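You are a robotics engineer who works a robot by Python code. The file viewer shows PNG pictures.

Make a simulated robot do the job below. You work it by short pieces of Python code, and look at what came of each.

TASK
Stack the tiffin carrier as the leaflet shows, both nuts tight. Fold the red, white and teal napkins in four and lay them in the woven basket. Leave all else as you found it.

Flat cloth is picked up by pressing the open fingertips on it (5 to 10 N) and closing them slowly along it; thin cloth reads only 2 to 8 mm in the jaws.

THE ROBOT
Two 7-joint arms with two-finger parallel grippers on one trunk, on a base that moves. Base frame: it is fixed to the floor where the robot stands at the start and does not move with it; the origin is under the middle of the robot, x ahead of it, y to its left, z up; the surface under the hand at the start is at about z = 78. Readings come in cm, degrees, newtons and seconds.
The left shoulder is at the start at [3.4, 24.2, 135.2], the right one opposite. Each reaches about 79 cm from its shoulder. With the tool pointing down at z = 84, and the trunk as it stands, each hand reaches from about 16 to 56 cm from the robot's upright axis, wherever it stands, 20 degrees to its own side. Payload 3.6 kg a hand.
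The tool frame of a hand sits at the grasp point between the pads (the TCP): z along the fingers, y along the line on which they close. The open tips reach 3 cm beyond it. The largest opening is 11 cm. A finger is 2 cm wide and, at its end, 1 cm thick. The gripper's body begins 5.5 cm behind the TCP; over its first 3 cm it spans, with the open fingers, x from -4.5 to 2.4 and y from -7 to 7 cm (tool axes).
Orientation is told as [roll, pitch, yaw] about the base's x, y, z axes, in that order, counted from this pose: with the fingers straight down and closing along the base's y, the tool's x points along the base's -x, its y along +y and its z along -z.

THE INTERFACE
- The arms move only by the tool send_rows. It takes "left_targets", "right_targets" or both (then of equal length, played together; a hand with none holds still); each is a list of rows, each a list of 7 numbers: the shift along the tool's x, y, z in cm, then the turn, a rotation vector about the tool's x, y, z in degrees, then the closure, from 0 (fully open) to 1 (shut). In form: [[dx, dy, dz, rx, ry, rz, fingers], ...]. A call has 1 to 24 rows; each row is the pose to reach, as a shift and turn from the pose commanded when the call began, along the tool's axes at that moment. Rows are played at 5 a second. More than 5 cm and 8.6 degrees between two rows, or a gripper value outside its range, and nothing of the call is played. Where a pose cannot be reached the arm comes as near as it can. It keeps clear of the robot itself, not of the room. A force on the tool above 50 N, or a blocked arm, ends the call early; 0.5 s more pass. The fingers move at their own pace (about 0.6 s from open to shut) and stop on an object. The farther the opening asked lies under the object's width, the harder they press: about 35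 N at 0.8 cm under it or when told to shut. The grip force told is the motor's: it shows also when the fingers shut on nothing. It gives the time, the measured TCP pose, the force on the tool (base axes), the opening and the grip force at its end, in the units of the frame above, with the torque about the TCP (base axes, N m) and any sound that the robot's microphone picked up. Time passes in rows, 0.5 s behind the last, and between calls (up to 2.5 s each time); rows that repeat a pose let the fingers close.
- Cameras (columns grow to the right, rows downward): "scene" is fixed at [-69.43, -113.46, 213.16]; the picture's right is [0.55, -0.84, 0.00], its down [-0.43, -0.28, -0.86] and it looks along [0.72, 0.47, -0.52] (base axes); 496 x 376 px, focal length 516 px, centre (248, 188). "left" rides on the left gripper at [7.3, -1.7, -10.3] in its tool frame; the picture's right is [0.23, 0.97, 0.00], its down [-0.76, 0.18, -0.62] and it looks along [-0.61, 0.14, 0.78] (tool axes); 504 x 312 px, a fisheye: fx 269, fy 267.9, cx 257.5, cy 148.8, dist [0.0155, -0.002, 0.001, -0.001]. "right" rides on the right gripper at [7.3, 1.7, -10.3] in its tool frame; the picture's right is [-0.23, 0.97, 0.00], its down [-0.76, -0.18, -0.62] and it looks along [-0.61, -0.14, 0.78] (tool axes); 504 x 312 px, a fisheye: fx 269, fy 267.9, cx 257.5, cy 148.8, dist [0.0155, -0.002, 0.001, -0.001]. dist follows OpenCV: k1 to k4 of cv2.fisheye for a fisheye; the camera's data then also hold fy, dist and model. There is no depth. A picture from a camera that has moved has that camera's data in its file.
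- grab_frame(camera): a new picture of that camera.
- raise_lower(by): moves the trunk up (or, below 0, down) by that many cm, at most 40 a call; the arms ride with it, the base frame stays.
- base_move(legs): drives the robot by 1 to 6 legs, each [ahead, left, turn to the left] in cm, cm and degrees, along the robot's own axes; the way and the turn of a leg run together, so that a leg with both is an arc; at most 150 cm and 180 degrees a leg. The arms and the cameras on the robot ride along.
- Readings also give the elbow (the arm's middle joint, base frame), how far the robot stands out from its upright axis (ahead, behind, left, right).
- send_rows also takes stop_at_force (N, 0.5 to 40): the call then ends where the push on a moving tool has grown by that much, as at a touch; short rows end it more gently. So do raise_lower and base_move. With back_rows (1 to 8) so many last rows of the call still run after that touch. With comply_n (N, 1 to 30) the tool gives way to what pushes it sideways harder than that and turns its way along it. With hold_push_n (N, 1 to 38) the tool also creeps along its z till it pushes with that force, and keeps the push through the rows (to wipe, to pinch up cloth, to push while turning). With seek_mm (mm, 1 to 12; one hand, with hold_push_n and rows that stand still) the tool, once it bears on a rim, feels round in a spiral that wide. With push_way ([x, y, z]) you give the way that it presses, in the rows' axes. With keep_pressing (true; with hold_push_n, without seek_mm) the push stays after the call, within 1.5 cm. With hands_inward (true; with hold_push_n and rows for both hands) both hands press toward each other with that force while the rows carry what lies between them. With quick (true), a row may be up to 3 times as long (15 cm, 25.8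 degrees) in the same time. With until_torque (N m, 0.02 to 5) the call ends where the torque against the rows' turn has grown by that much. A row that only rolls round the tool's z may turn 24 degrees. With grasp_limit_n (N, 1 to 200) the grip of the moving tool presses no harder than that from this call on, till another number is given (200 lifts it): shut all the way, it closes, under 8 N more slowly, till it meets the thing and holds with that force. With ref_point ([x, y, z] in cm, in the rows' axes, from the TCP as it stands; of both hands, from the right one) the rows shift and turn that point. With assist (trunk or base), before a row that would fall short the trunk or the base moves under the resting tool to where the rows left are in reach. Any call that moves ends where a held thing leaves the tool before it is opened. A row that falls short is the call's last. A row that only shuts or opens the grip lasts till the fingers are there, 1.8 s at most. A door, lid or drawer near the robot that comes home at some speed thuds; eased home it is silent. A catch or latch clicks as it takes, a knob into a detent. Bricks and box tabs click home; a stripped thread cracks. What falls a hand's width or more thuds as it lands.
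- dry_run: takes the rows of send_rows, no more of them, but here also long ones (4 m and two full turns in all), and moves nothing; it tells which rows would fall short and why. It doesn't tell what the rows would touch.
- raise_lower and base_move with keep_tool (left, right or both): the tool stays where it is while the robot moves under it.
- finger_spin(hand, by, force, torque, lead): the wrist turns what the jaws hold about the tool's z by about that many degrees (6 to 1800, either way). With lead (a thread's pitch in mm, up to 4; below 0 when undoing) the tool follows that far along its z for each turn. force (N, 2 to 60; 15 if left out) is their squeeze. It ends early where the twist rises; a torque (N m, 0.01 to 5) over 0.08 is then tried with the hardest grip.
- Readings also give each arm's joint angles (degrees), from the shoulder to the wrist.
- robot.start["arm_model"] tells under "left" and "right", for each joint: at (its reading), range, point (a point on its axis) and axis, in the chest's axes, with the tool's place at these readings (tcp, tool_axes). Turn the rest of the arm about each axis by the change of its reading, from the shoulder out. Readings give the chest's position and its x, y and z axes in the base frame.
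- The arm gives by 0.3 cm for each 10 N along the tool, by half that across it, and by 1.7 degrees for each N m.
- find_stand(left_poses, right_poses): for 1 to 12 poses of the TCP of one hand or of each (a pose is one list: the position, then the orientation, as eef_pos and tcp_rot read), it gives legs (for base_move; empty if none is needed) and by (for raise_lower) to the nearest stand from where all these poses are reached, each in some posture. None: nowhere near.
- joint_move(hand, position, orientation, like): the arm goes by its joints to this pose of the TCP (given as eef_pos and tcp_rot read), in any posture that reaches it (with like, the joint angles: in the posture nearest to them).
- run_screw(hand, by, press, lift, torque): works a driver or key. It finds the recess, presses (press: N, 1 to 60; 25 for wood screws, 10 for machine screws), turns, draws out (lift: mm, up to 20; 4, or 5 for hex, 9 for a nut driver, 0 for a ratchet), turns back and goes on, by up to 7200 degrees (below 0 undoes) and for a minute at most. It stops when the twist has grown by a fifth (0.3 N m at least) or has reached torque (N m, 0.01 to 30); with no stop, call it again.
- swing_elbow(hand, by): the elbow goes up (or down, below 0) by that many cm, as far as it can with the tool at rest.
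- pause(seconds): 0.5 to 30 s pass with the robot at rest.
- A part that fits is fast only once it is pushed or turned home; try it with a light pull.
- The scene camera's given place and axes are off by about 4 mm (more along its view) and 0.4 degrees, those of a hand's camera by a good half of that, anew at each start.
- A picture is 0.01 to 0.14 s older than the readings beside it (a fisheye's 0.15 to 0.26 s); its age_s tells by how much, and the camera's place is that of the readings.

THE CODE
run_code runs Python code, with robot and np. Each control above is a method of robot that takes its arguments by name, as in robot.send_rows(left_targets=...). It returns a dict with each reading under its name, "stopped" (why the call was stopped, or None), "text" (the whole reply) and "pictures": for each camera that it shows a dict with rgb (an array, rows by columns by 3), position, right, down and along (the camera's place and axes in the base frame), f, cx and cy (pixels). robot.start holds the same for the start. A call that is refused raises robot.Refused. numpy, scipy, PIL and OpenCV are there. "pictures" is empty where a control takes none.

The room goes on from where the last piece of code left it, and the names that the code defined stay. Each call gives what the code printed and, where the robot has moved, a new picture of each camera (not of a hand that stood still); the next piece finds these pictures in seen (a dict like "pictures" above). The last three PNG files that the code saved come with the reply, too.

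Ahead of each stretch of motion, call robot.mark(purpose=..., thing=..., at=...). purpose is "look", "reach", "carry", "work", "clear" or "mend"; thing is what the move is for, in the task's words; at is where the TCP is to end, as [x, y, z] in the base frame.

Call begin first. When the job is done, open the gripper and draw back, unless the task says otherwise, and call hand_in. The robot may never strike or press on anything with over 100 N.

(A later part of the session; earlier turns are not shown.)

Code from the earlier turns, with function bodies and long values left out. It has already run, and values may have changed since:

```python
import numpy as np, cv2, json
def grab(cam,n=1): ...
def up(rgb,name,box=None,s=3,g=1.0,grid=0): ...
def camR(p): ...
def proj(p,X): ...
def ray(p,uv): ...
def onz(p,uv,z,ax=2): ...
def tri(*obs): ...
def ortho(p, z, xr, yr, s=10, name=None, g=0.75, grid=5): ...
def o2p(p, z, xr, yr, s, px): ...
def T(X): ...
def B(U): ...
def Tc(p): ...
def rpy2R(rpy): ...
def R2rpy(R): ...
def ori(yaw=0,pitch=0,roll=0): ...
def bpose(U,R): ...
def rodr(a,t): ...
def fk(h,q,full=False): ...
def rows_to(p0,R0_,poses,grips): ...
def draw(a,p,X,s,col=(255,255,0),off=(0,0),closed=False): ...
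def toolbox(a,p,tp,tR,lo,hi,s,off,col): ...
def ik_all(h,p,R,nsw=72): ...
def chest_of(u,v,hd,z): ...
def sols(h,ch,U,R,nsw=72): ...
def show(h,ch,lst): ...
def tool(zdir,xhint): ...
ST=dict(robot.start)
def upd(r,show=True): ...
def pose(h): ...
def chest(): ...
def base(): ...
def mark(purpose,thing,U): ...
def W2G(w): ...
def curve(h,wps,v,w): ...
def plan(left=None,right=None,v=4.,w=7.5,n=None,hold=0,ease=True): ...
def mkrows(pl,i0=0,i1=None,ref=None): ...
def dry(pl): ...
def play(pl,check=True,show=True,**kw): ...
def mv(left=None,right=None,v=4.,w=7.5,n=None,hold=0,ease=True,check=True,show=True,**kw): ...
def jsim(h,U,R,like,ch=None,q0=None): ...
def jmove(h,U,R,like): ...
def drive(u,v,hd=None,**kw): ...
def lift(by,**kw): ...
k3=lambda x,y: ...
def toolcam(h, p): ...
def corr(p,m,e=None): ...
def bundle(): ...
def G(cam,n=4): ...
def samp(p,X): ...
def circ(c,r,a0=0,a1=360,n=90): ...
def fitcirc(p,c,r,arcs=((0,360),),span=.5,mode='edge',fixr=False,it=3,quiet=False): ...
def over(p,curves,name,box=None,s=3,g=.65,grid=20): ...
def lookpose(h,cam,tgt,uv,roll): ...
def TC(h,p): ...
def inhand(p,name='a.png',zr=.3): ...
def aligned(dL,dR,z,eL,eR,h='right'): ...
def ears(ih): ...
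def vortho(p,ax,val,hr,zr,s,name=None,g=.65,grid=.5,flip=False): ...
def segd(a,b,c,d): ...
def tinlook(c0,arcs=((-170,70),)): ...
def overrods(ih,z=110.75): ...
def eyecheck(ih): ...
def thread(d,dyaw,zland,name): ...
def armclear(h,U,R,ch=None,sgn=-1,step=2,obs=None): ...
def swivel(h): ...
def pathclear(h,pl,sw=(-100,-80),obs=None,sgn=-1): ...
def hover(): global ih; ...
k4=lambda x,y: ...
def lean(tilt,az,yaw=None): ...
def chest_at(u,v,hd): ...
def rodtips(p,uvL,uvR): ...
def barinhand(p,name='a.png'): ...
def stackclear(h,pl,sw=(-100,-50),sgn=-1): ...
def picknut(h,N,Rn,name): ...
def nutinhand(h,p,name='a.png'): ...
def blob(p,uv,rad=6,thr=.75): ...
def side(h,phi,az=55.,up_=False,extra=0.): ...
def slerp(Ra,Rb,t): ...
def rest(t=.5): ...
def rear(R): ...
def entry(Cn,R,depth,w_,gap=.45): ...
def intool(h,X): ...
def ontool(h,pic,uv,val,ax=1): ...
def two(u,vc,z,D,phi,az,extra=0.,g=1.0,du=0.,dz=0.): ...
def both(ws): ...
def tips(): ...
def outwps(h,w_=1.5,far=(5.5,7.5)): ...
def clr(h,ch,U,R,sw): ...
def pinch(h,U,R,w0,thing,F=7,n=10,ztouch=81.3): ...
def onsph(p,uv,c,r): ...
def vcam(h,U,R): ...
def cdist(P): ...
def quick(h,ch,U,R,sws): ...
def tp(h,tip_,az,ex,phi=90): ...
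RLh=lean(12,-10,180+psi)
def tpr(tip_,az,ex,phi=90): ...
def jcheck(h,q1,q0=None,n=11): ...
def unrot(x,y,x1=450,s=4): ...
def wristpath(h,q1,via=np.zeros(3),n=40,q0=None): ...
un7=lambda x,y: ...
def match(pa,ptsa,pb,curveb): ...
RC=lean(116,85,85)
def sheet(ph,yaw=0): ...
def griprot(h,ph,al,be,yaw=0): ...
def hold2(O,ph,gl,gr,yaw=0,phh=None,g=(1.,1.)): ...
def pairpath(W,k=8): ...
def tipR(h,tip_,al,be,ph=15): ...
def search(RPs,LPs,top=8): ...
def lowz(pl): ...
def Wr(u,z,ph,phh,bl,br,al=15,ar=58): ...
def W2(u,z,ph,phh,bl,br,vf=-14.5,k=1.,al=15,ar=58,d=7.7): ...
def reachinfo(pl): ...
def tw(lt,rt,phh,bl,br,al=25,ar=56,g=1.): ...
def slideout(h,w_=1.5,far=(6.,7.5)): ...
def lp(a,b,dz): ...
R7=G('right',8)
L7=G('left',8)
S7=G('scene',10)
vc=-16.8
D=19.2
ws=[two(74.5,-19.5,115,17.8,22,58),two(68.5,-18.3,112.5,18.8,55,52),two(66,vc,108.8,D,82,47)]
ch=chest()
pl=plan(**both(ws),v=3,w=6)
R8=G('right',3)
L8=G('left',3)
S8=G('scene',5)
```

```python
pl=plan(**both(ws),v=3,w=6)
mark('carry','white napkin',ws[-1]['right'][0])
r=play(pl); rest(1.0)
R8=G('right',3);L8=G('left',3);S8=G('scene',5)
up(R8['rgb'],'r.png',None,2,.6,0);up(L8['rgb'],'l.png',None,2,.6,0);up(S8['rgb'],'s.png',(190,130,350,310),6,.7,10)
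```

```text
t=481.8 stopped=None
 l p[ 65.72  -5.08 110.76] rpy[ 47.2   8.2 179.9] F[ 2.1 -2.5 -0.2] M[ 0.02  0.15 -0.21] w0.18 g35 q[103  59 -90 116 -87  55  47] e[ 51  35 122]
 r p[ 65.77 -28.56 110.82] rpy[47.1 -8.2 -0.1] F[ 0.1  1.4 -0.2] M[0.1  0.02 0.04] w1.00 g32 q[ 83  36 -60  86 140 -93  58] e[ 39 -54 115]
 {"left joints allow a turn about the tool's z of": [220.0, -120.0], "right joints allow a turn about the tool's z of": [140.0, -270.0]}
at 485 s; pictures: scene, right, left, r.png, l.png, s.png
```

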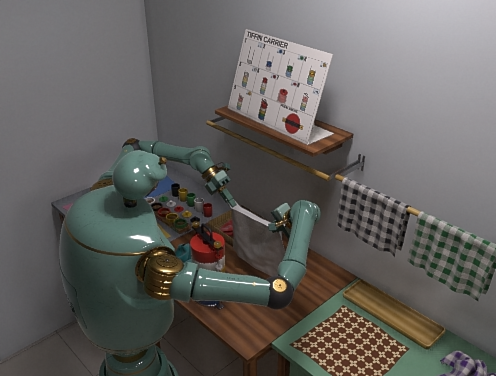

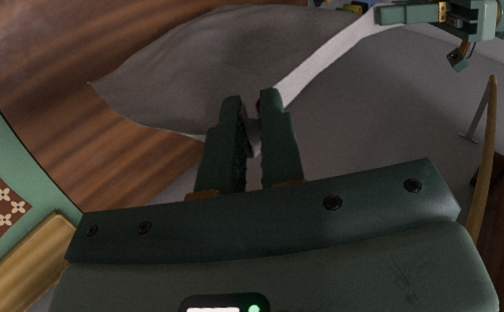

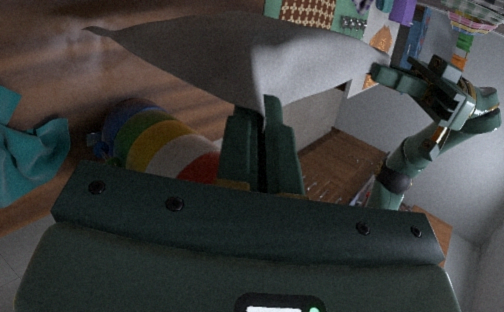

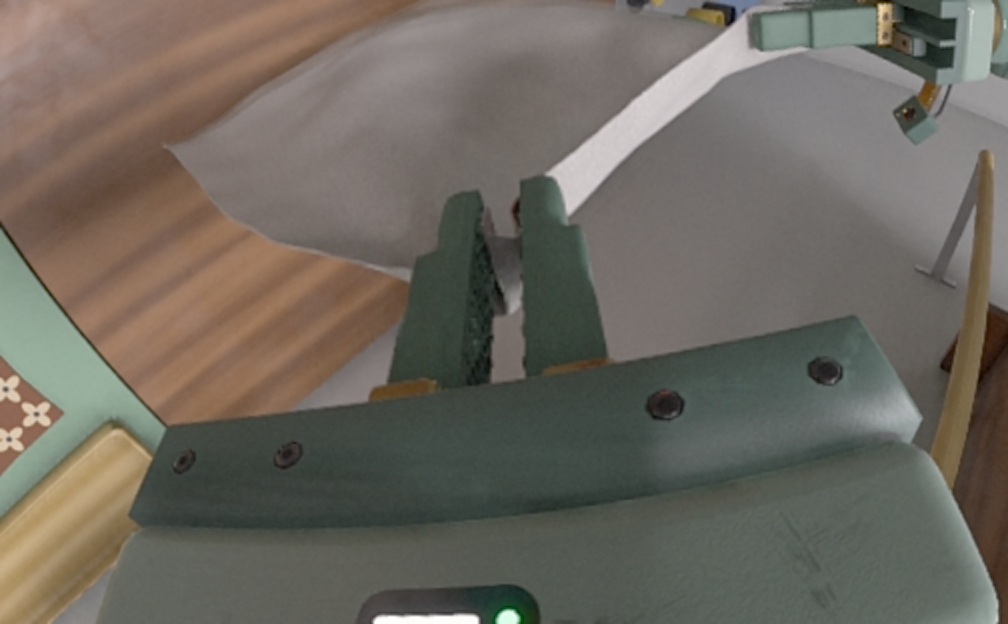

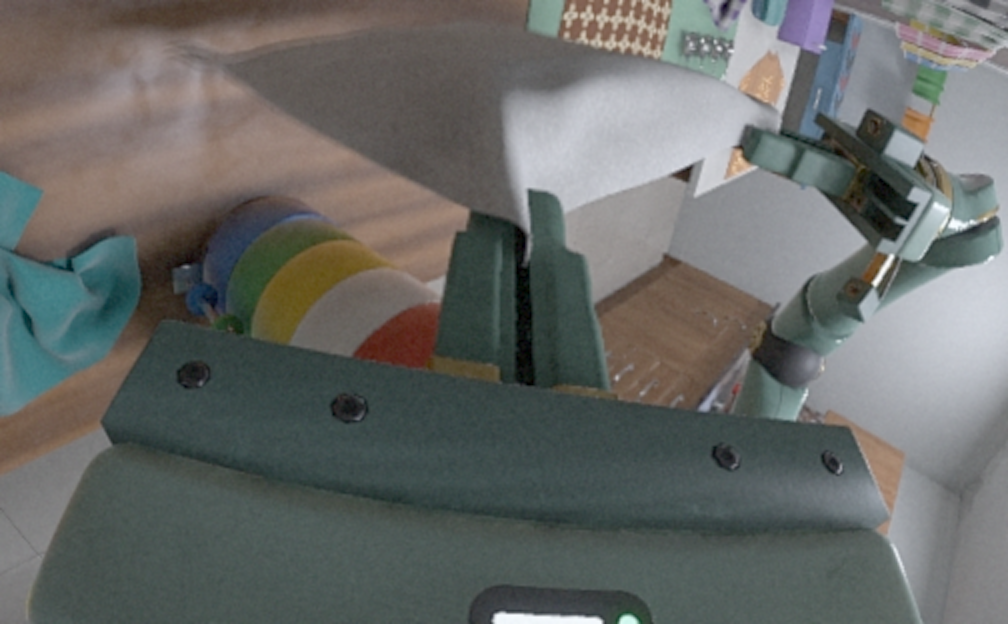

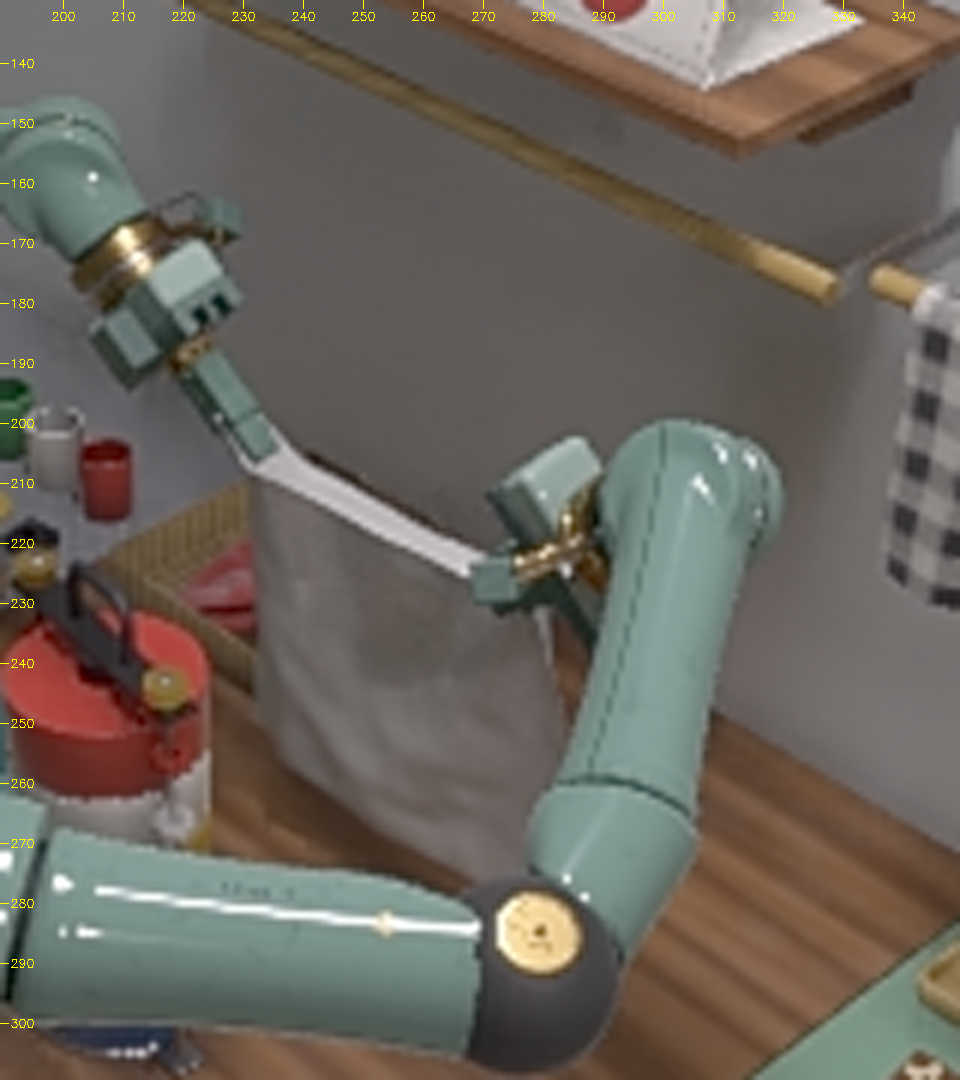

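```python
ws=[two(67.3,vc,105,D,88,45),two(68.3,vc,102.4,D,90,45),two(71,vc,99.9,D,90,45,3),two(75.2,vc,95.9,D,92,45,8),two(73.6,vc,93.3,D,95,45,6),two(68.2,vc,89.0,D,95,44,2),two(63.8,vc,84.2,D,93,41),two(61.8,vc,80.1,D,90,39)]
pl=plan(**both(ws),v=2.0,w=4); print(len(pl['left']),dry(pl)); lowz({h:o[-2:] for h,o in pl.items()})
stackclear('right',pl,(-90,-30),0); stackclear('left',pl,(60,120),0)
mark('work','white napkin',ws[-1]['right'][0])
r=play(pl)
R9=G('right',4);L9=G('left',4);S9=G('scene',4)
up(R9['rgb'],'r.png',None,2,.55,0);up(L9['rgb'],'l.png',None,2,.55,0);up(S9['rgb'],'s.png',(190,195,330,335),7,.6,10); print(tips())
```

```text
20 every row is in reach
  left lowest body z [83.0, 82.3]
  right lowest body z [83.0, 82.3]
  arm/wrist/body: 20.9/25.5/16.9 20.3/25.3/16.6 19.8/25.2/16.4 19.4/25.2/16.3 19.0/25.4/16.5 18.5/25.7/17.0 17.8/26.5/18.0 16.9/27.1/18.9 16.5/27.2/19.2 16.5/27.0/18.8 16.9/26.3/18.1 17.4/25.3/17.1 17.8/24.3/16.1 18.0/23.4/15.3 18.1/22.3/14.4 18.0/21.3/13.6 17.9/20.3/13.0 17.7/19.4/12.4 17.5/18.6/11.9 17.4/18.3/11.8
  arm/wrist/body: 20.1/18.8/12.7 19.9/18.7/13.0 19.7/18.6/13.3 19.6/18.5/13.2 19.7/18.8/13.5 19.9/19.2/14.3 20.3/20.2/15.5 20.6/21.0/16.7 20.5/21.1/17.0 20.3/20.5/16.3 19.8/19.6/15.3 19.2/18.4/14.0 18.4/17.3/12.6 17.5/16.2/11.4 16.5/15.0/10.2 15.4/13.8/9.0 14.4/12.7/7.8 13.3/11.5/6.7 12.2/10.4/5.7 11.8/10.0/5.3
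t=488.9 stopped=None
 l p[61.73 -5.32 82.43] rpy[  39.1   -0.1 -179.9] F[ 2.  -3.  -0.2] M[-0.07  0.17 -0.12] w0.18 g35 q[  76   48 -105  104 -103   32   54] e[ 53  31 111]
 r p[ 61.71 -28.27  82.42] rpy[39.1  0.1  0.1] F[ 0.1  2.4 -0.2] M[0.12 0.05 0.03] w0.99 g32 q[ 58  32 -68  77 118 -78  40] e[ 36 -51 103]
 {"left joints allow a turn about the tool's z of": [230.0, -170.0], "right joints allow a turn about the tool's z of": [160.0, -220.0]}
{'left': array([61.73, -7.21, 80.1 ]), 'right': array([ 61.7 , -26.38,  80.09])}
at 489 s; pictures: scene, right, left, r.png, l.png, s.png
```

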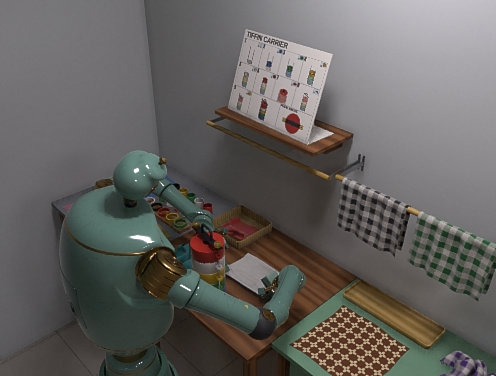

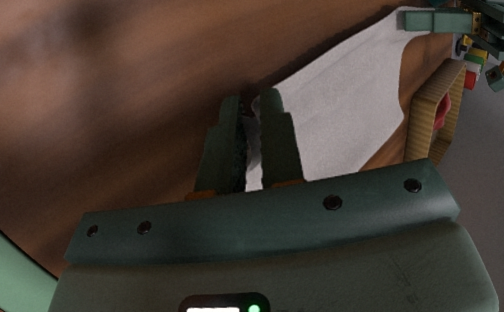

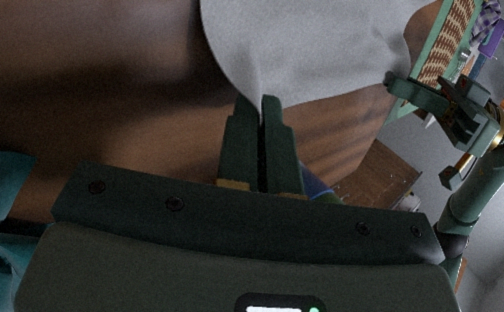

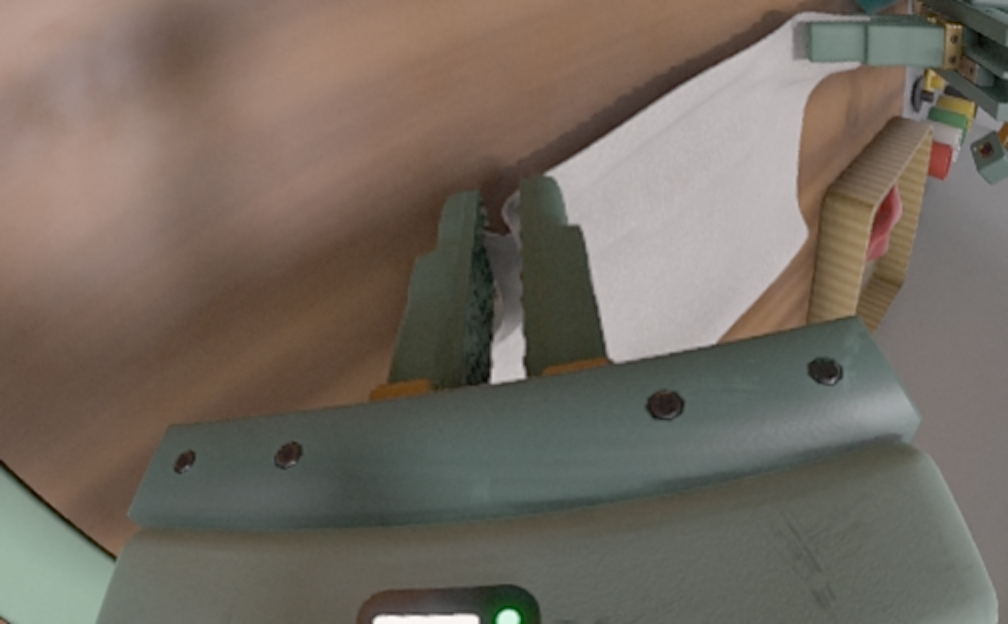

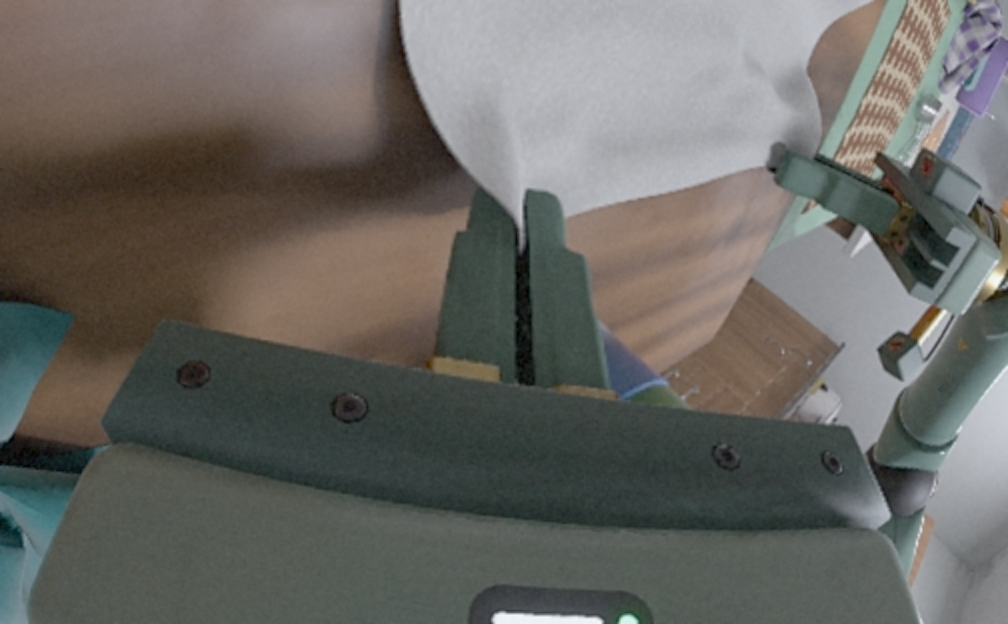

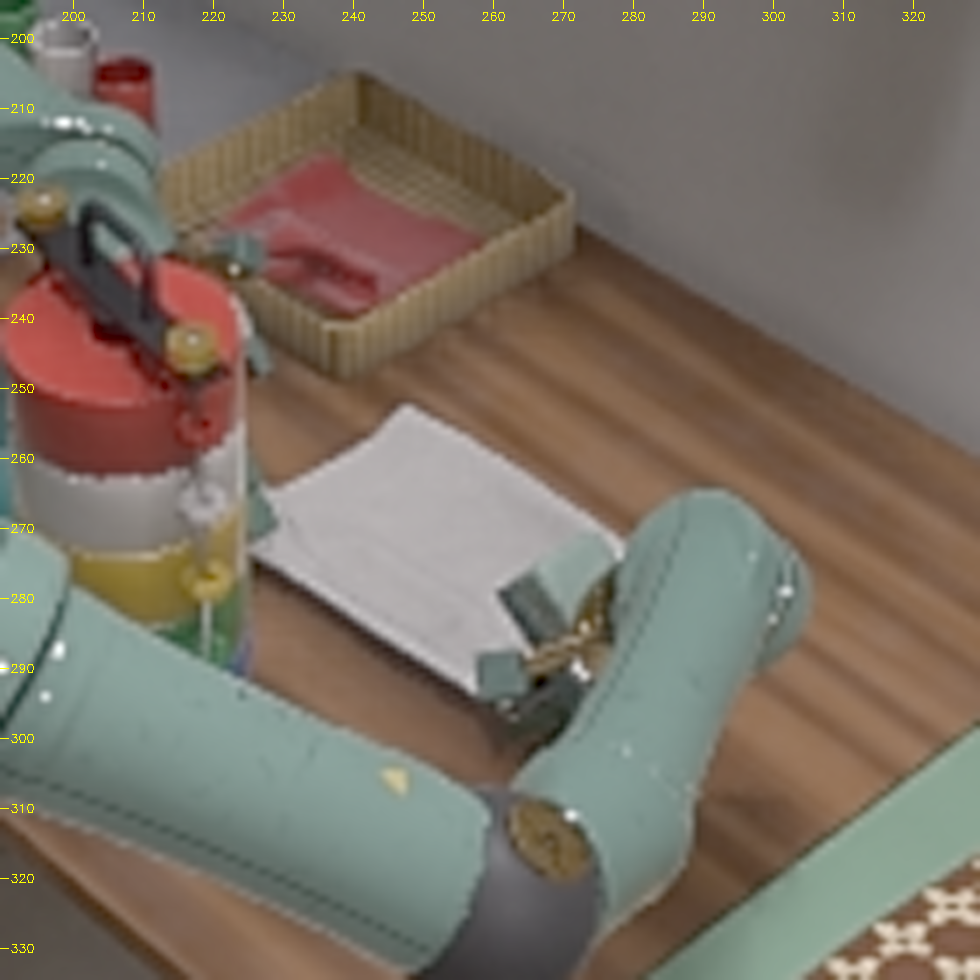

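```python
wl=outwps('left'); wr=outwps('right',2.2,(6.5,7.5))
mark('clear','white napkin',wr[-1][0])
r=mv(left=wl[:1],right=wr[:1],n=2,hold=1,check=False,show=False)
r=mv(left=wl[1:],right=wr[1:],v=1.6)
R10=G('right',6);L10=G('left',6);S10=G('scene',6)
ortho(R10,78.4,(54,82),(-36,2),26,'r.png',.55,2);ortho(L10,78.4,(54,82),(-36,2),26,'l.png',.55,2);up(S10['rgb'],'s.png',(190,195,330,335),7,.6,10)
```

```text
t=491.7 stopped=None
 l p[61.76  0.16 89.95] rpy[  39.     0.  -179.8] F[ 1.7 -0.5 -0.3] M[ 0.03  0.17 -0.15] w1.48 g0 q[  85   62 -104  115  -95   40   45] e[ 50  36 115]
 r p[ 61.69 -34.8   89.93] rpy[39.   0.2  0.1] F[ 0.2 -0.4 -0.3] M[0.1  0.04 0.  ] w2.19 g0 q[ 64  41 -65  82 129 -88  43] e[ 34 -56 107]
 {"left joints allow a turn about the tool's z of": [210.0, -130.0], "right joints allow a turn about the tool's z of": [160.0, -250.0]}
at 492 s; pictures: scene, right, left, r.png, l.png, s.png
```

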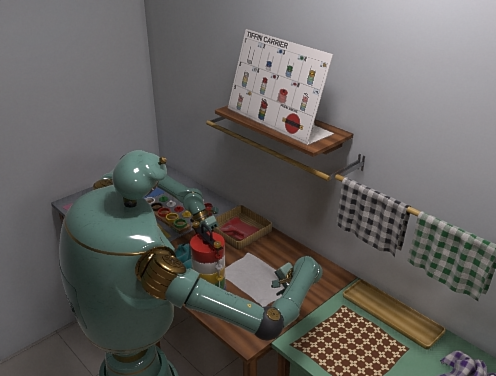

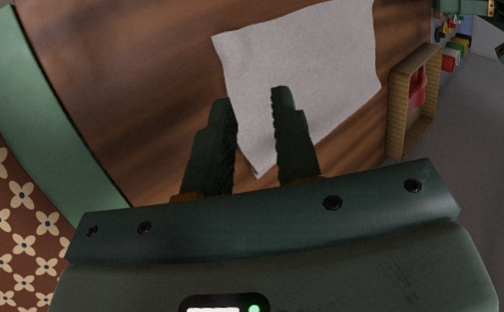

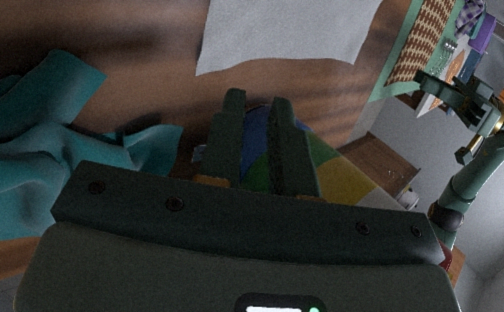

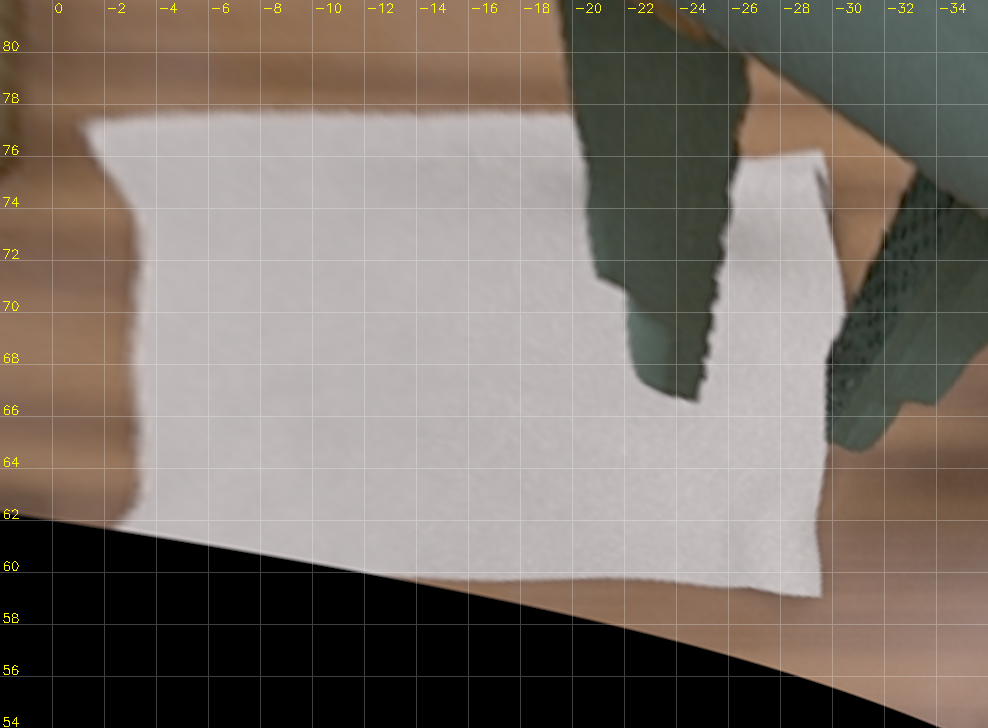

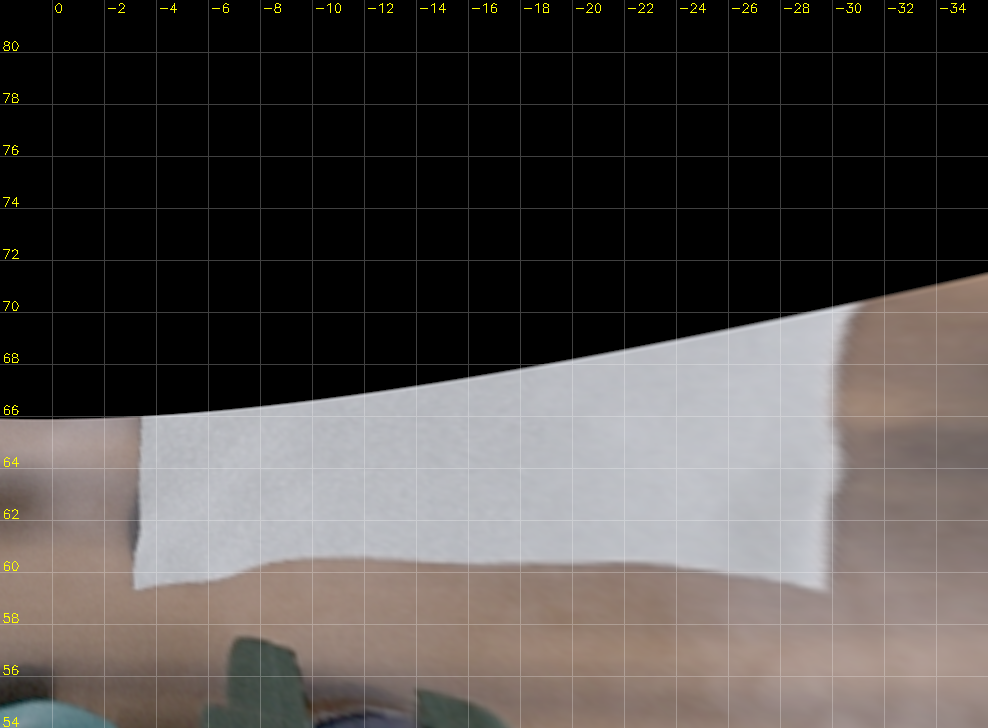

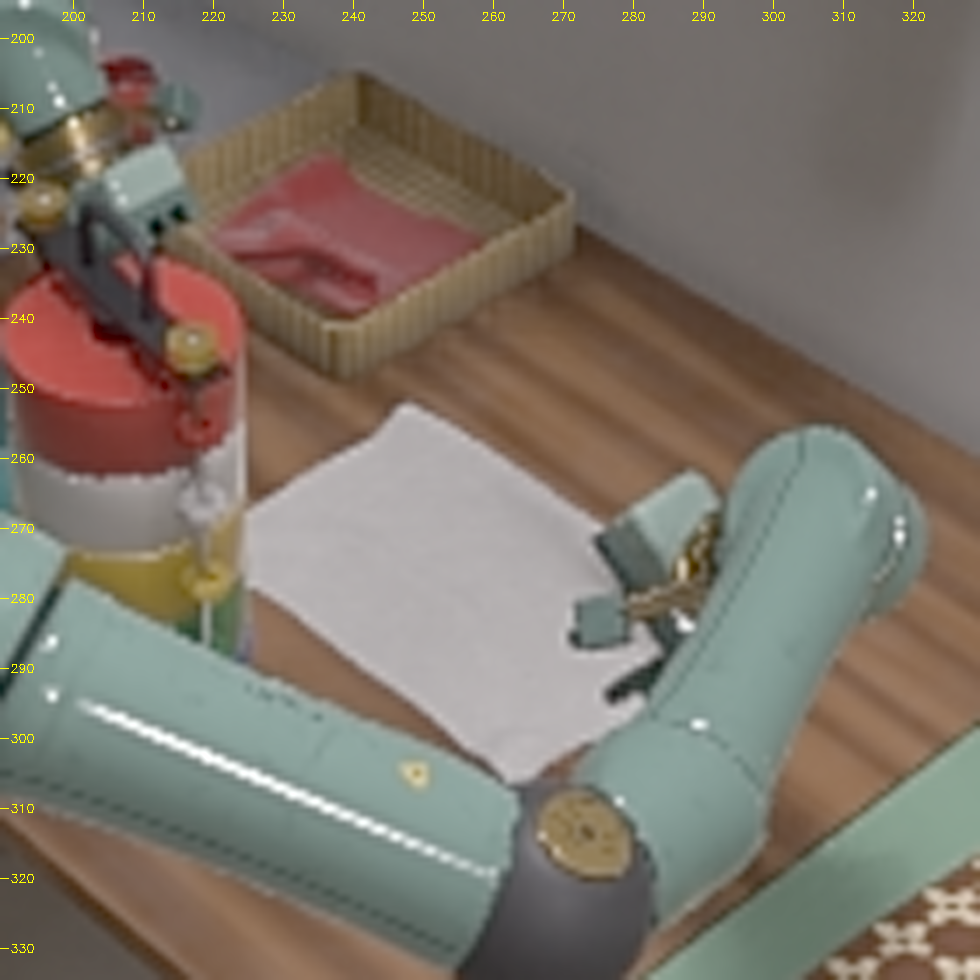

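```python
print(RLh.round(2),RC.round(2))
PIN=np.array([65.5,-16.6]); Rp=ori(180)
pL,RL=pose('left'); pR,RR=pose('right')
wl=[([64.8,-9,89],slerp(RL,Rp,.55),W2G(3.5)),([PIN[0],PIN[1],84.5],Rp,W2G(4.6))]
preR=np.array([69,-36,104.]); RC=lean(116,85,85)
wr=[([64,-38,98],slerp(RR,RC,.45),W2G(3.5)),(preR,RC,W2G(5))]
pl=plan(left=wl,right=wr,v=3.5,w=7.5); print(len(pl['left']),dry(pl)); lowz(pl)
stackclear('left',pl,(95,125),0); stackclear('right',pl,(-70,10),0); print(swivel('left'),swivel('right'))
ch=chest(); show('right',ch,[('%d'%i,U,R) for i,(U,R,g) in enumerate(pl['right'][::3])]+[('end',preR,RC)])
```

```text
[[ 0.42  0.89  0.2 ]
 [ 0.91 -0.42 -0.04]
 [ 0.05  0.2  -0.98]] [[ 0.04 -1.    0.08]
 [ 0.44  0.09  0.9 ]
 [-0.9  -0.    0.44]]
16 every row is in reach
  left lowest body z [90.1, 90.4, 90.8, 91.1, 91.4, 91.6, 91.9, 92.1, 92.2, 92.2, 92.0, 91.7, 91.3, 90.8, 90.2, 90.0]
  right lowest body z [90.1, 90.7, 91.2, 91.7, 92.2, 92.6, 92.1, 91.6, 91.2, 90.9, 90.4, 90.0, 89.7, 89.6, 89.7, 89.8]
  arm/wrist/body: 15.1/13.3/8.0 14.0/12.2/7.4 13.1/11.3/7.0 12.3/10.5/6.8 11.5/9.7/6.7 10.5/8.7/6.3 9.6/7.8/5.9 8.8/7.0/5.6 8.1/6.3/5.5 7.6/5.8/5.5 7.1/5.3/5.6 6.7/5.1/5.7 6.3/5.0/5.8 5.7/5.1/6.0 5.1/5.5/6.3 4.8/5.7/6.4
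  arm/wrist/body: 20.0/24.7/16.9 18.8/25.9/17.7 19.7/27.1/18.6 17.5/28.2/19.4 18.1/29.2/20.2 18.6/30.0/20.8 18.9/30.7/21.3 19.1/31.1/21.7 19.1/31.5/22.1 19.1/31.9/22.4 19.0/32.1/22.7 18.8/32.2/22.9 18.5/32.3/23.0 18.1/32.2/23.1 17.8/32.2/23.1 17.8/32.2/23.2
98.00000000000001 -72.0
0         | n25 m 45 q[  45   29  -28   83  119 -115   52] e[ 33 -50  99] | n25 m 20 q[  44   26  -24   83 -144  120  152] e[ 33 -49  98]
1         | n32 m 43 q[  39   24  -10   85  121 -117   35] e[ 31 -48  97] | n34 m 36 q[  93   51 -110   85  -41   54  136] e[ 33 -60 117]
2         | n32 m 37 q[  37   16    4   82  127 -120   17] e[ 32 -45  95] | n34 m 59 q[ 74  54 -85  82 -39  61 113] e[ 31 -60 112]
3         | n29 m 29 q[  41    7   16   73  135 -128    2] e[ 35 -42  96] | n33 m 71 q[ 64  48 -70  73 -35  74  87] e[ 31 -58 108]
4         | n27 m 38 q[  80   38 -104   56 -126  -97  -78] e[ 38 -55 111] | n35 m 54 q[ 75  39 -92  56 -13  95  48] e[ 37 -55 110]
5         | n28 m 28 q[  79   22 -114   30  -92 -130  -71] e[ 43 -48 109] | n36 m 28 q[  79   22 -114   30   -5  130   16] e[ 43 -48 109]
end       | n28 m 28 q[  79   22 -114   30  -92 -130  -71] e[ 43 -48 109] | n36 m 28 q[  79   22 -114   30   -5  130   16] e[ 43 -48 109]
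at 492 s; pictures: scene
```

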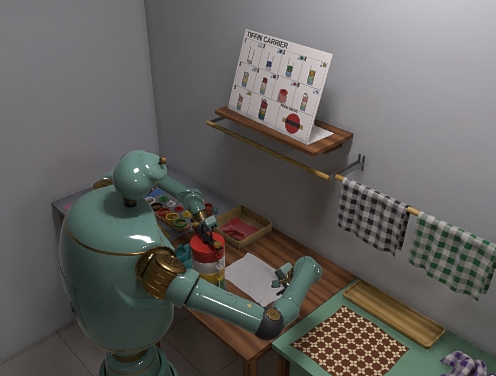

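```python
pl=plan(left=wl,v=3.5,w=7.5); print(len(pl['left']),dry(pl))
mark('reach','white napkin',[PIN[0],PIN[1],81.3])
r=play(pl,check=False)
L11=G('left',4); ortho(L11,78.4,(54,82),(-36,2),26,'l.png',.55,2)
print(onz(L11,np.array([[257,100.]]),78.4))
```

```text
7 every row is in reach
t=493.5 stopped=None
 l p[ 65.47 -16.65  84.46] rpy[ -0.1  -0.1 180. ] F[ 0.4 -0.2  0. ] M[0.03 0.07 0.  ] w4.48 g0 q[  92    7 -114   74 -110   76   59] e[ 58   9 116]
 r p[ 61.69 -34.78  89.92] rpy[39.   0.2  0.1] F[ 0.1 -0.2 -0.3] M[0.09 0.02 0.01] w2.19 g0 q[ 64  41 -65  82 129 -88  43] e[ 34 -56 107]
 {"left joints allow a turn about the tool's z of": [230.0, -130.0]}
[[ 64.39 -17.05  78.4 ]]
at 493 s; pictures: scene, left, l.png
```

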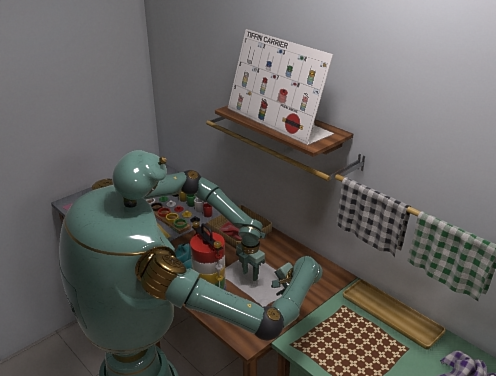

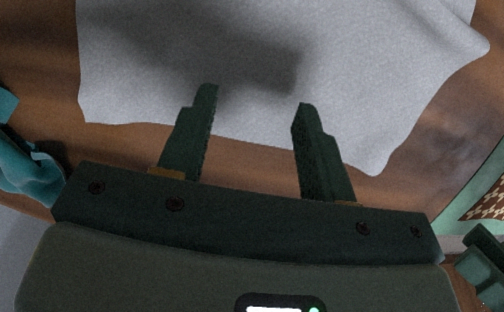

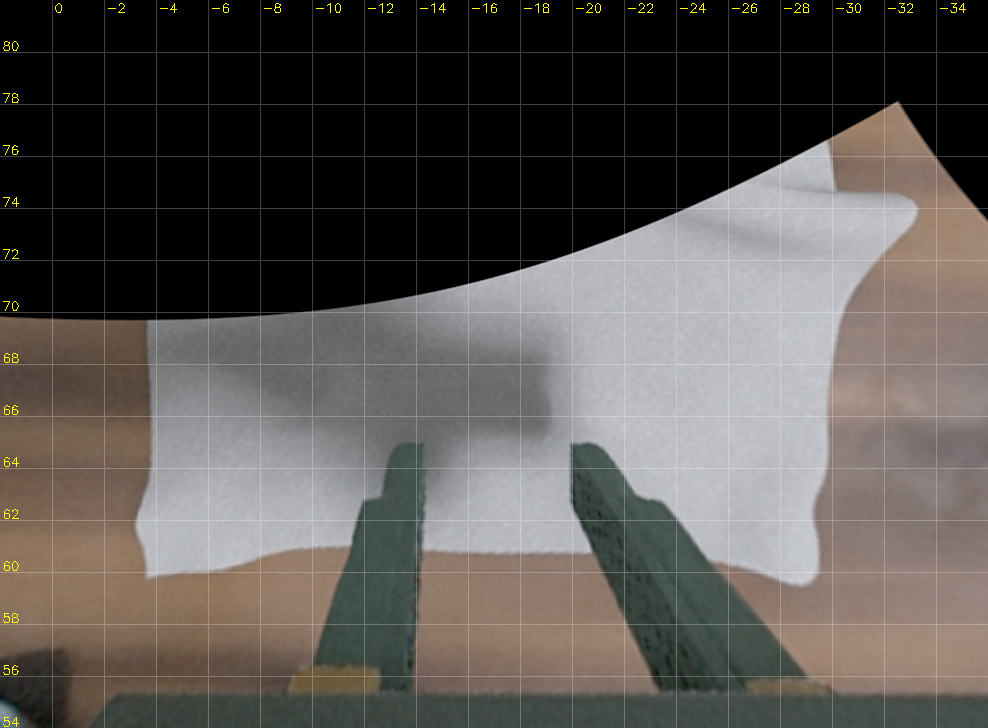

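```python
PIN=np.array([65.9,-16.75])
r=pinch('left',PIN,Rp,4.6,'white napkin')
L12=G('left',4);S12=G('scene',4)
up(L12['rgb'],'l.png',None,2,.6,0);up(S12['rgb'],'s.png',(200,215,310,325),9,.6,10)
```

```text
t=495.8 stopped=stopped in row 5 (left hand): the force on the tool changed by as much as was asked; the commanded pose now lies on the row's line, as far along as the tool got
 l p[ 65.9  -16.78  81.18] rpy[  0.    0.  179.9] F[ 0.7 -0.3  1. ] M[ 0.05  0.05 -0.01] w4.48 g0 q[  88    5 -115   68 -110   74   58] e[ 58   8 114]
 r p[ 61.67 -34.79  89.91] rpy[39.1  0.2  0.1] F[ 0.1 -0.3 -0.1] M[0.08 0.01 0.  ] w2.19 g0 q[ 64  41 -65  82 129 -88  43] e[ 34 -56 107]
 {"left joints allow a turn about the tool's z of": [230.0, -120.0], 'stopped in row 5 (left hand)': "the force on the tool changed by as much as was asked; the commanded pose now lies on the row's line, as far along as the tool got"}
t=500.1 stopped=None
 l p[ 65.92 -16.74  81.16] rpy[   0.     0.2 -179.9] F[-0.5  0.9  5.9] M[0.06 0.12 0.  ] w0.18 g35 q[  88    5 -115   68 -110   74   58] e[ 58   8 114]
 r p[ 61.65 -34.79  89.92] rpy[39.   0.2  0.1] F[ 0.2 -0.1 -0.2] M[0.05 0.04 0.02] w2.19 g0 q[ 64  41 -65  82 129 -88  43] e[ 34 -56 107]
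 {"left joints allow a turn about the tool's z of": [230.0, -120.0]}
at 500 s; pictures: scene, left, l.png, s.png
```

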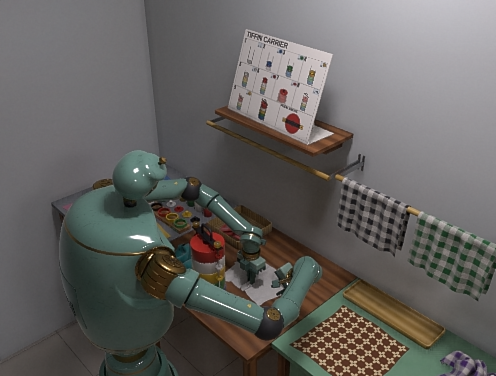

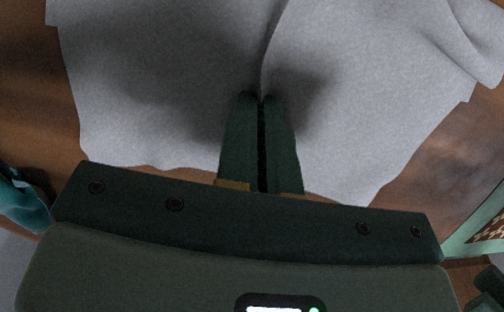

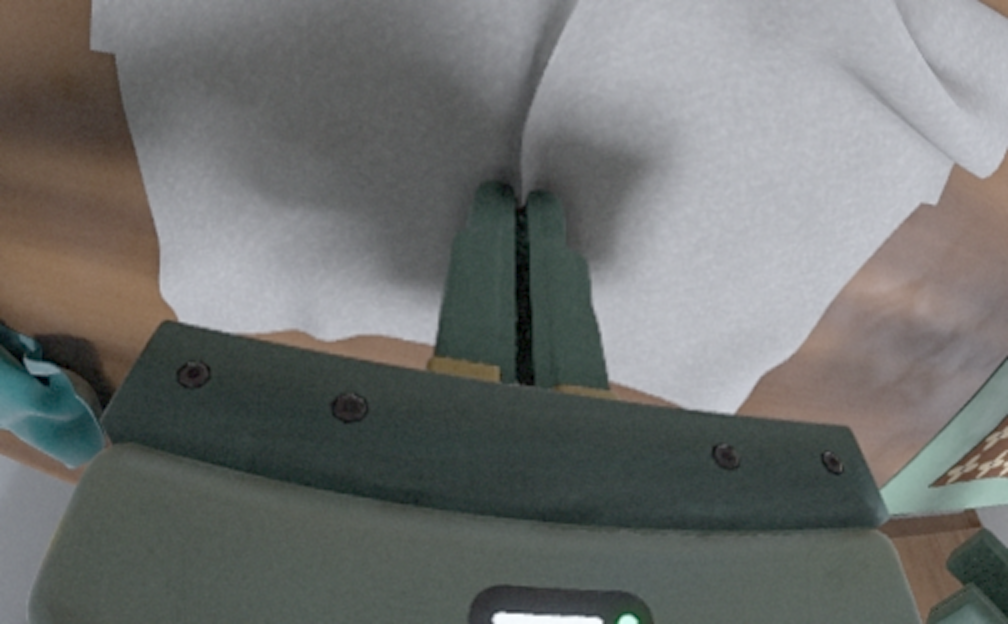

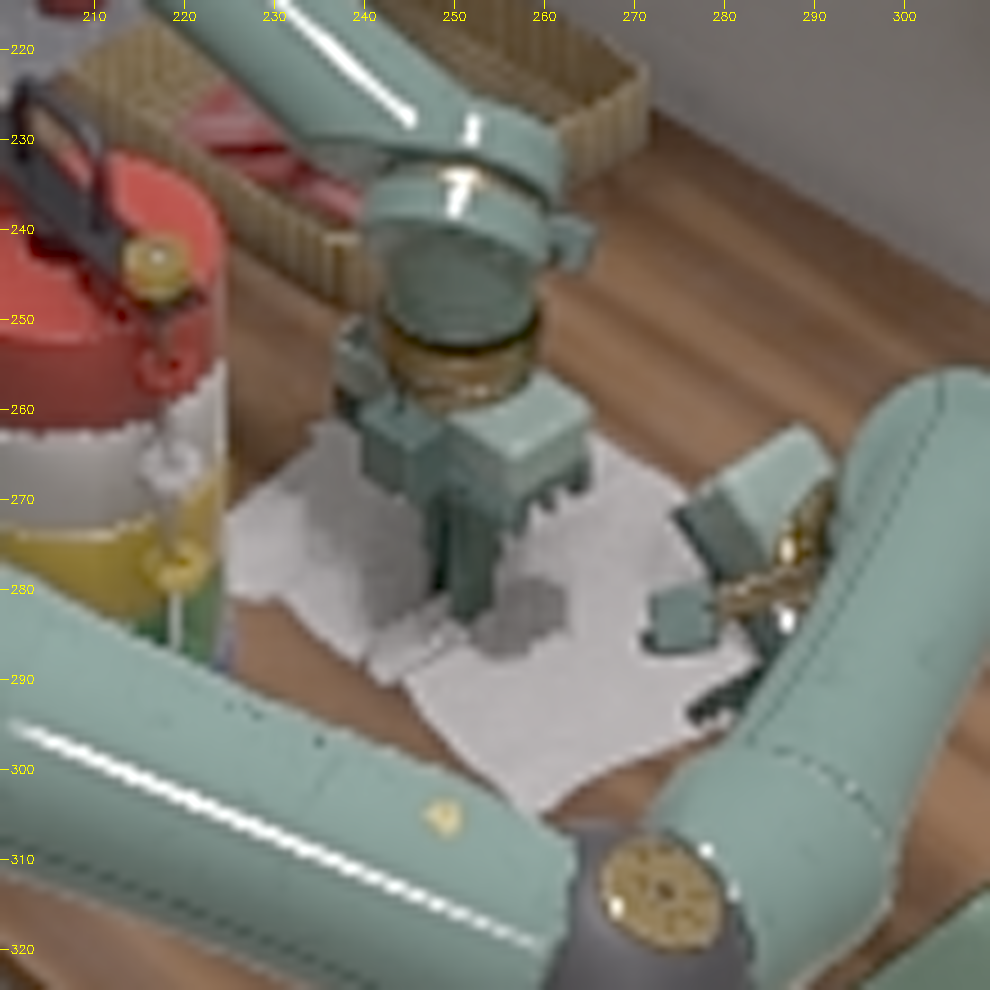

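```python
p,R=pose('left'); tipL=np.array([71.0,-12.5,113.])
wl=[(p+[0,0,6],Rp),(p+[.6,.2,15],Rp),([68.5,-15.3,107],slerp(Rp,RLh,.2)),(tipL-3*RLh[:,2],RLh)]
preR=np.array([67.5,-32,104.]); pR,RR=pose('right')
wr=[([63.5,-38,97],slerp(RR,RC,.45),W2G(3.5)),(preR,RC,W2G(5))]
pl=plan(left=wl,right=wr,v=2.2,w=5.5); print(len(pl['left']),dry(pl)); lowz({'right':pl['right']}); reachinfo({'right':pl['right']})
stackclear('left',pl,(90,125),0)
def handgap(pl):
    Hd=np.array([[x,y,z] for x in(-4.5,0,2.4) for y in(-6.5,-3,0,3,6.5) for z in(-5.5,-8,-11) if x>-4 or abs(y)<4]+[[x,y,z] for x in(6,9.5) for y in(-3,0,3) for z in(-8.5,-13)]+[[x,y,z] for x,y in((4.5,0),(-4.5,0),(0,4.5),(0,-4.5)) for z in(-14,-19)])
    out=[]
    for (U,R,g),(U2,R2,g2) in zip(pl['left'],pl['right']):
        def pts(U,R,g): 
            y=11*(1-g)/2; return U+np.r_[Hd,[[x,s*(y+t),z] for x in(-1,1) for s in(-1,1) for t,z in((0,3),(1,3),(0,0),(1.6,0),(2,-3))]]@R.T
        out.append(round(float(np.linalg.norm(pts(U,R,g)[:,None]-pts(U2,R2,g2)[None],axis=-1).min()),1))
    print(' hand gap',out)
handgap(pl)
```

```text
23 every row is in reach
  right lowest body z [89.9, 90.1, 90.3, 90.6, 90.8, 91.0, 91.3, 91.6, 91.4, 91.1, 90.8, 90.5, 90.3, 90.1, 90.0, 89.6, 89.4, 89.3, 89.2, 89.2, 89.4, 89.6, 89.8]
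  right reach [48.9, 48.6, 48.4, 48.2, 48.2, 48.3, 48.4, 48.6, 48.9, 49.2, 49.6, 50.0, 50.5, 51.1, 51.6, 52.2, 52.9, 53.5, 54.2, 55.0, 55.8, 56.6, 57.0]
  arm/wrist/body: 4.0/6.1/6.8 4.6/6.1/6.9 5.4/6.3/6.9 6.4/6.9/6.9 7.6/7.9/7.0 8.9/9.2/7.2 9.8/10.7/7.3 10.7/12.0/7.5 11.7/13.1/8.1 12.9/14.4/9.3 14.1/15.8/10.7 15.2/17.1/12.2 16.1/18.1/13.2 16.8/18.9/13.8 17.4/19.7/14.2 17.8/20.5/14.3 18.2/21.2/14.5 18.5/21.9/14.7 18.7/22.5/15.0 19.0/22.9/15.2 19.2/23.2/15.3 19.3/23.3/15.4 19.4/23.3/15.4
 hand gap [9.0, 9.4, 9.8, 10.3, 10.9, 11.5, 12.3, 13.2, 14.4, 15.7, 17.0, 18.1, 18.4, 18.7, 18.9, 19.0, 19.1, 19.2, 19.1, 19.0, 18.5, 17.9, 17.6]
at 500 s; pictures: scene
```

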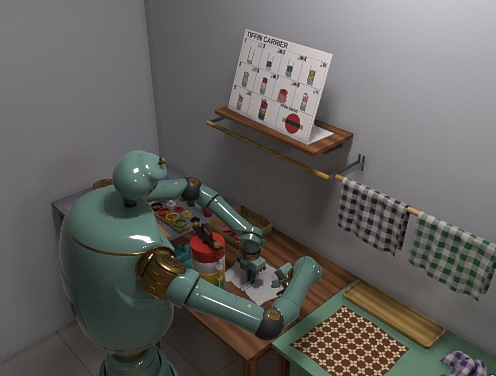

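```python
mark('work','white napkin',wl[-1][0])
r=play(pl,check=False); rest(1.0)
R13=G('right',6);S13=G('scene',6);L13=G('left',4)
up(R13['rgb'],'r.png',None,2.5,.55,20);up(S13['rgb'],'s.png',(215,165,325,285),9,.6,10);up(L13['rgb'],'l.png',None,2,.5,0); print(tips(),swivel('left'),swivel('right'))
```

```text
t=505.2 stopped=None
 l p[ 70.51 -12.35 115.64] rpy[  11.6    2.7 -114.7] F[ 0.2 -0.5 -0.5] M[ 0.06  0.02 -0.02] w0.18 g34 q[ 125   19 -104   83 -106  101  108] e[ 56  15 133]
 r p[ 67.53 -32.01 104.04] rpy[-179.4  -64.   -95.6] F[ 0.1  0.4 -0.4] M[ 0.12 -0.04  0.06] w4.89 g0 q[  49    4    4   50  162 -128  -38] e[ 39 -40  98]
 {"left joints allow a turn about the tool's z of": [280.0, -90.0], "right joints allow a turn about the tool's z of": [210.0, -160.0]}
{'left': array([ 71.08, -12.48, 112.69]), 'right': array([ 67.74, -29.33, 105.35])} 113.99999999999999 0.0
at 506 s; pictures: scene, right, left, r.png, s.png, l.png
```

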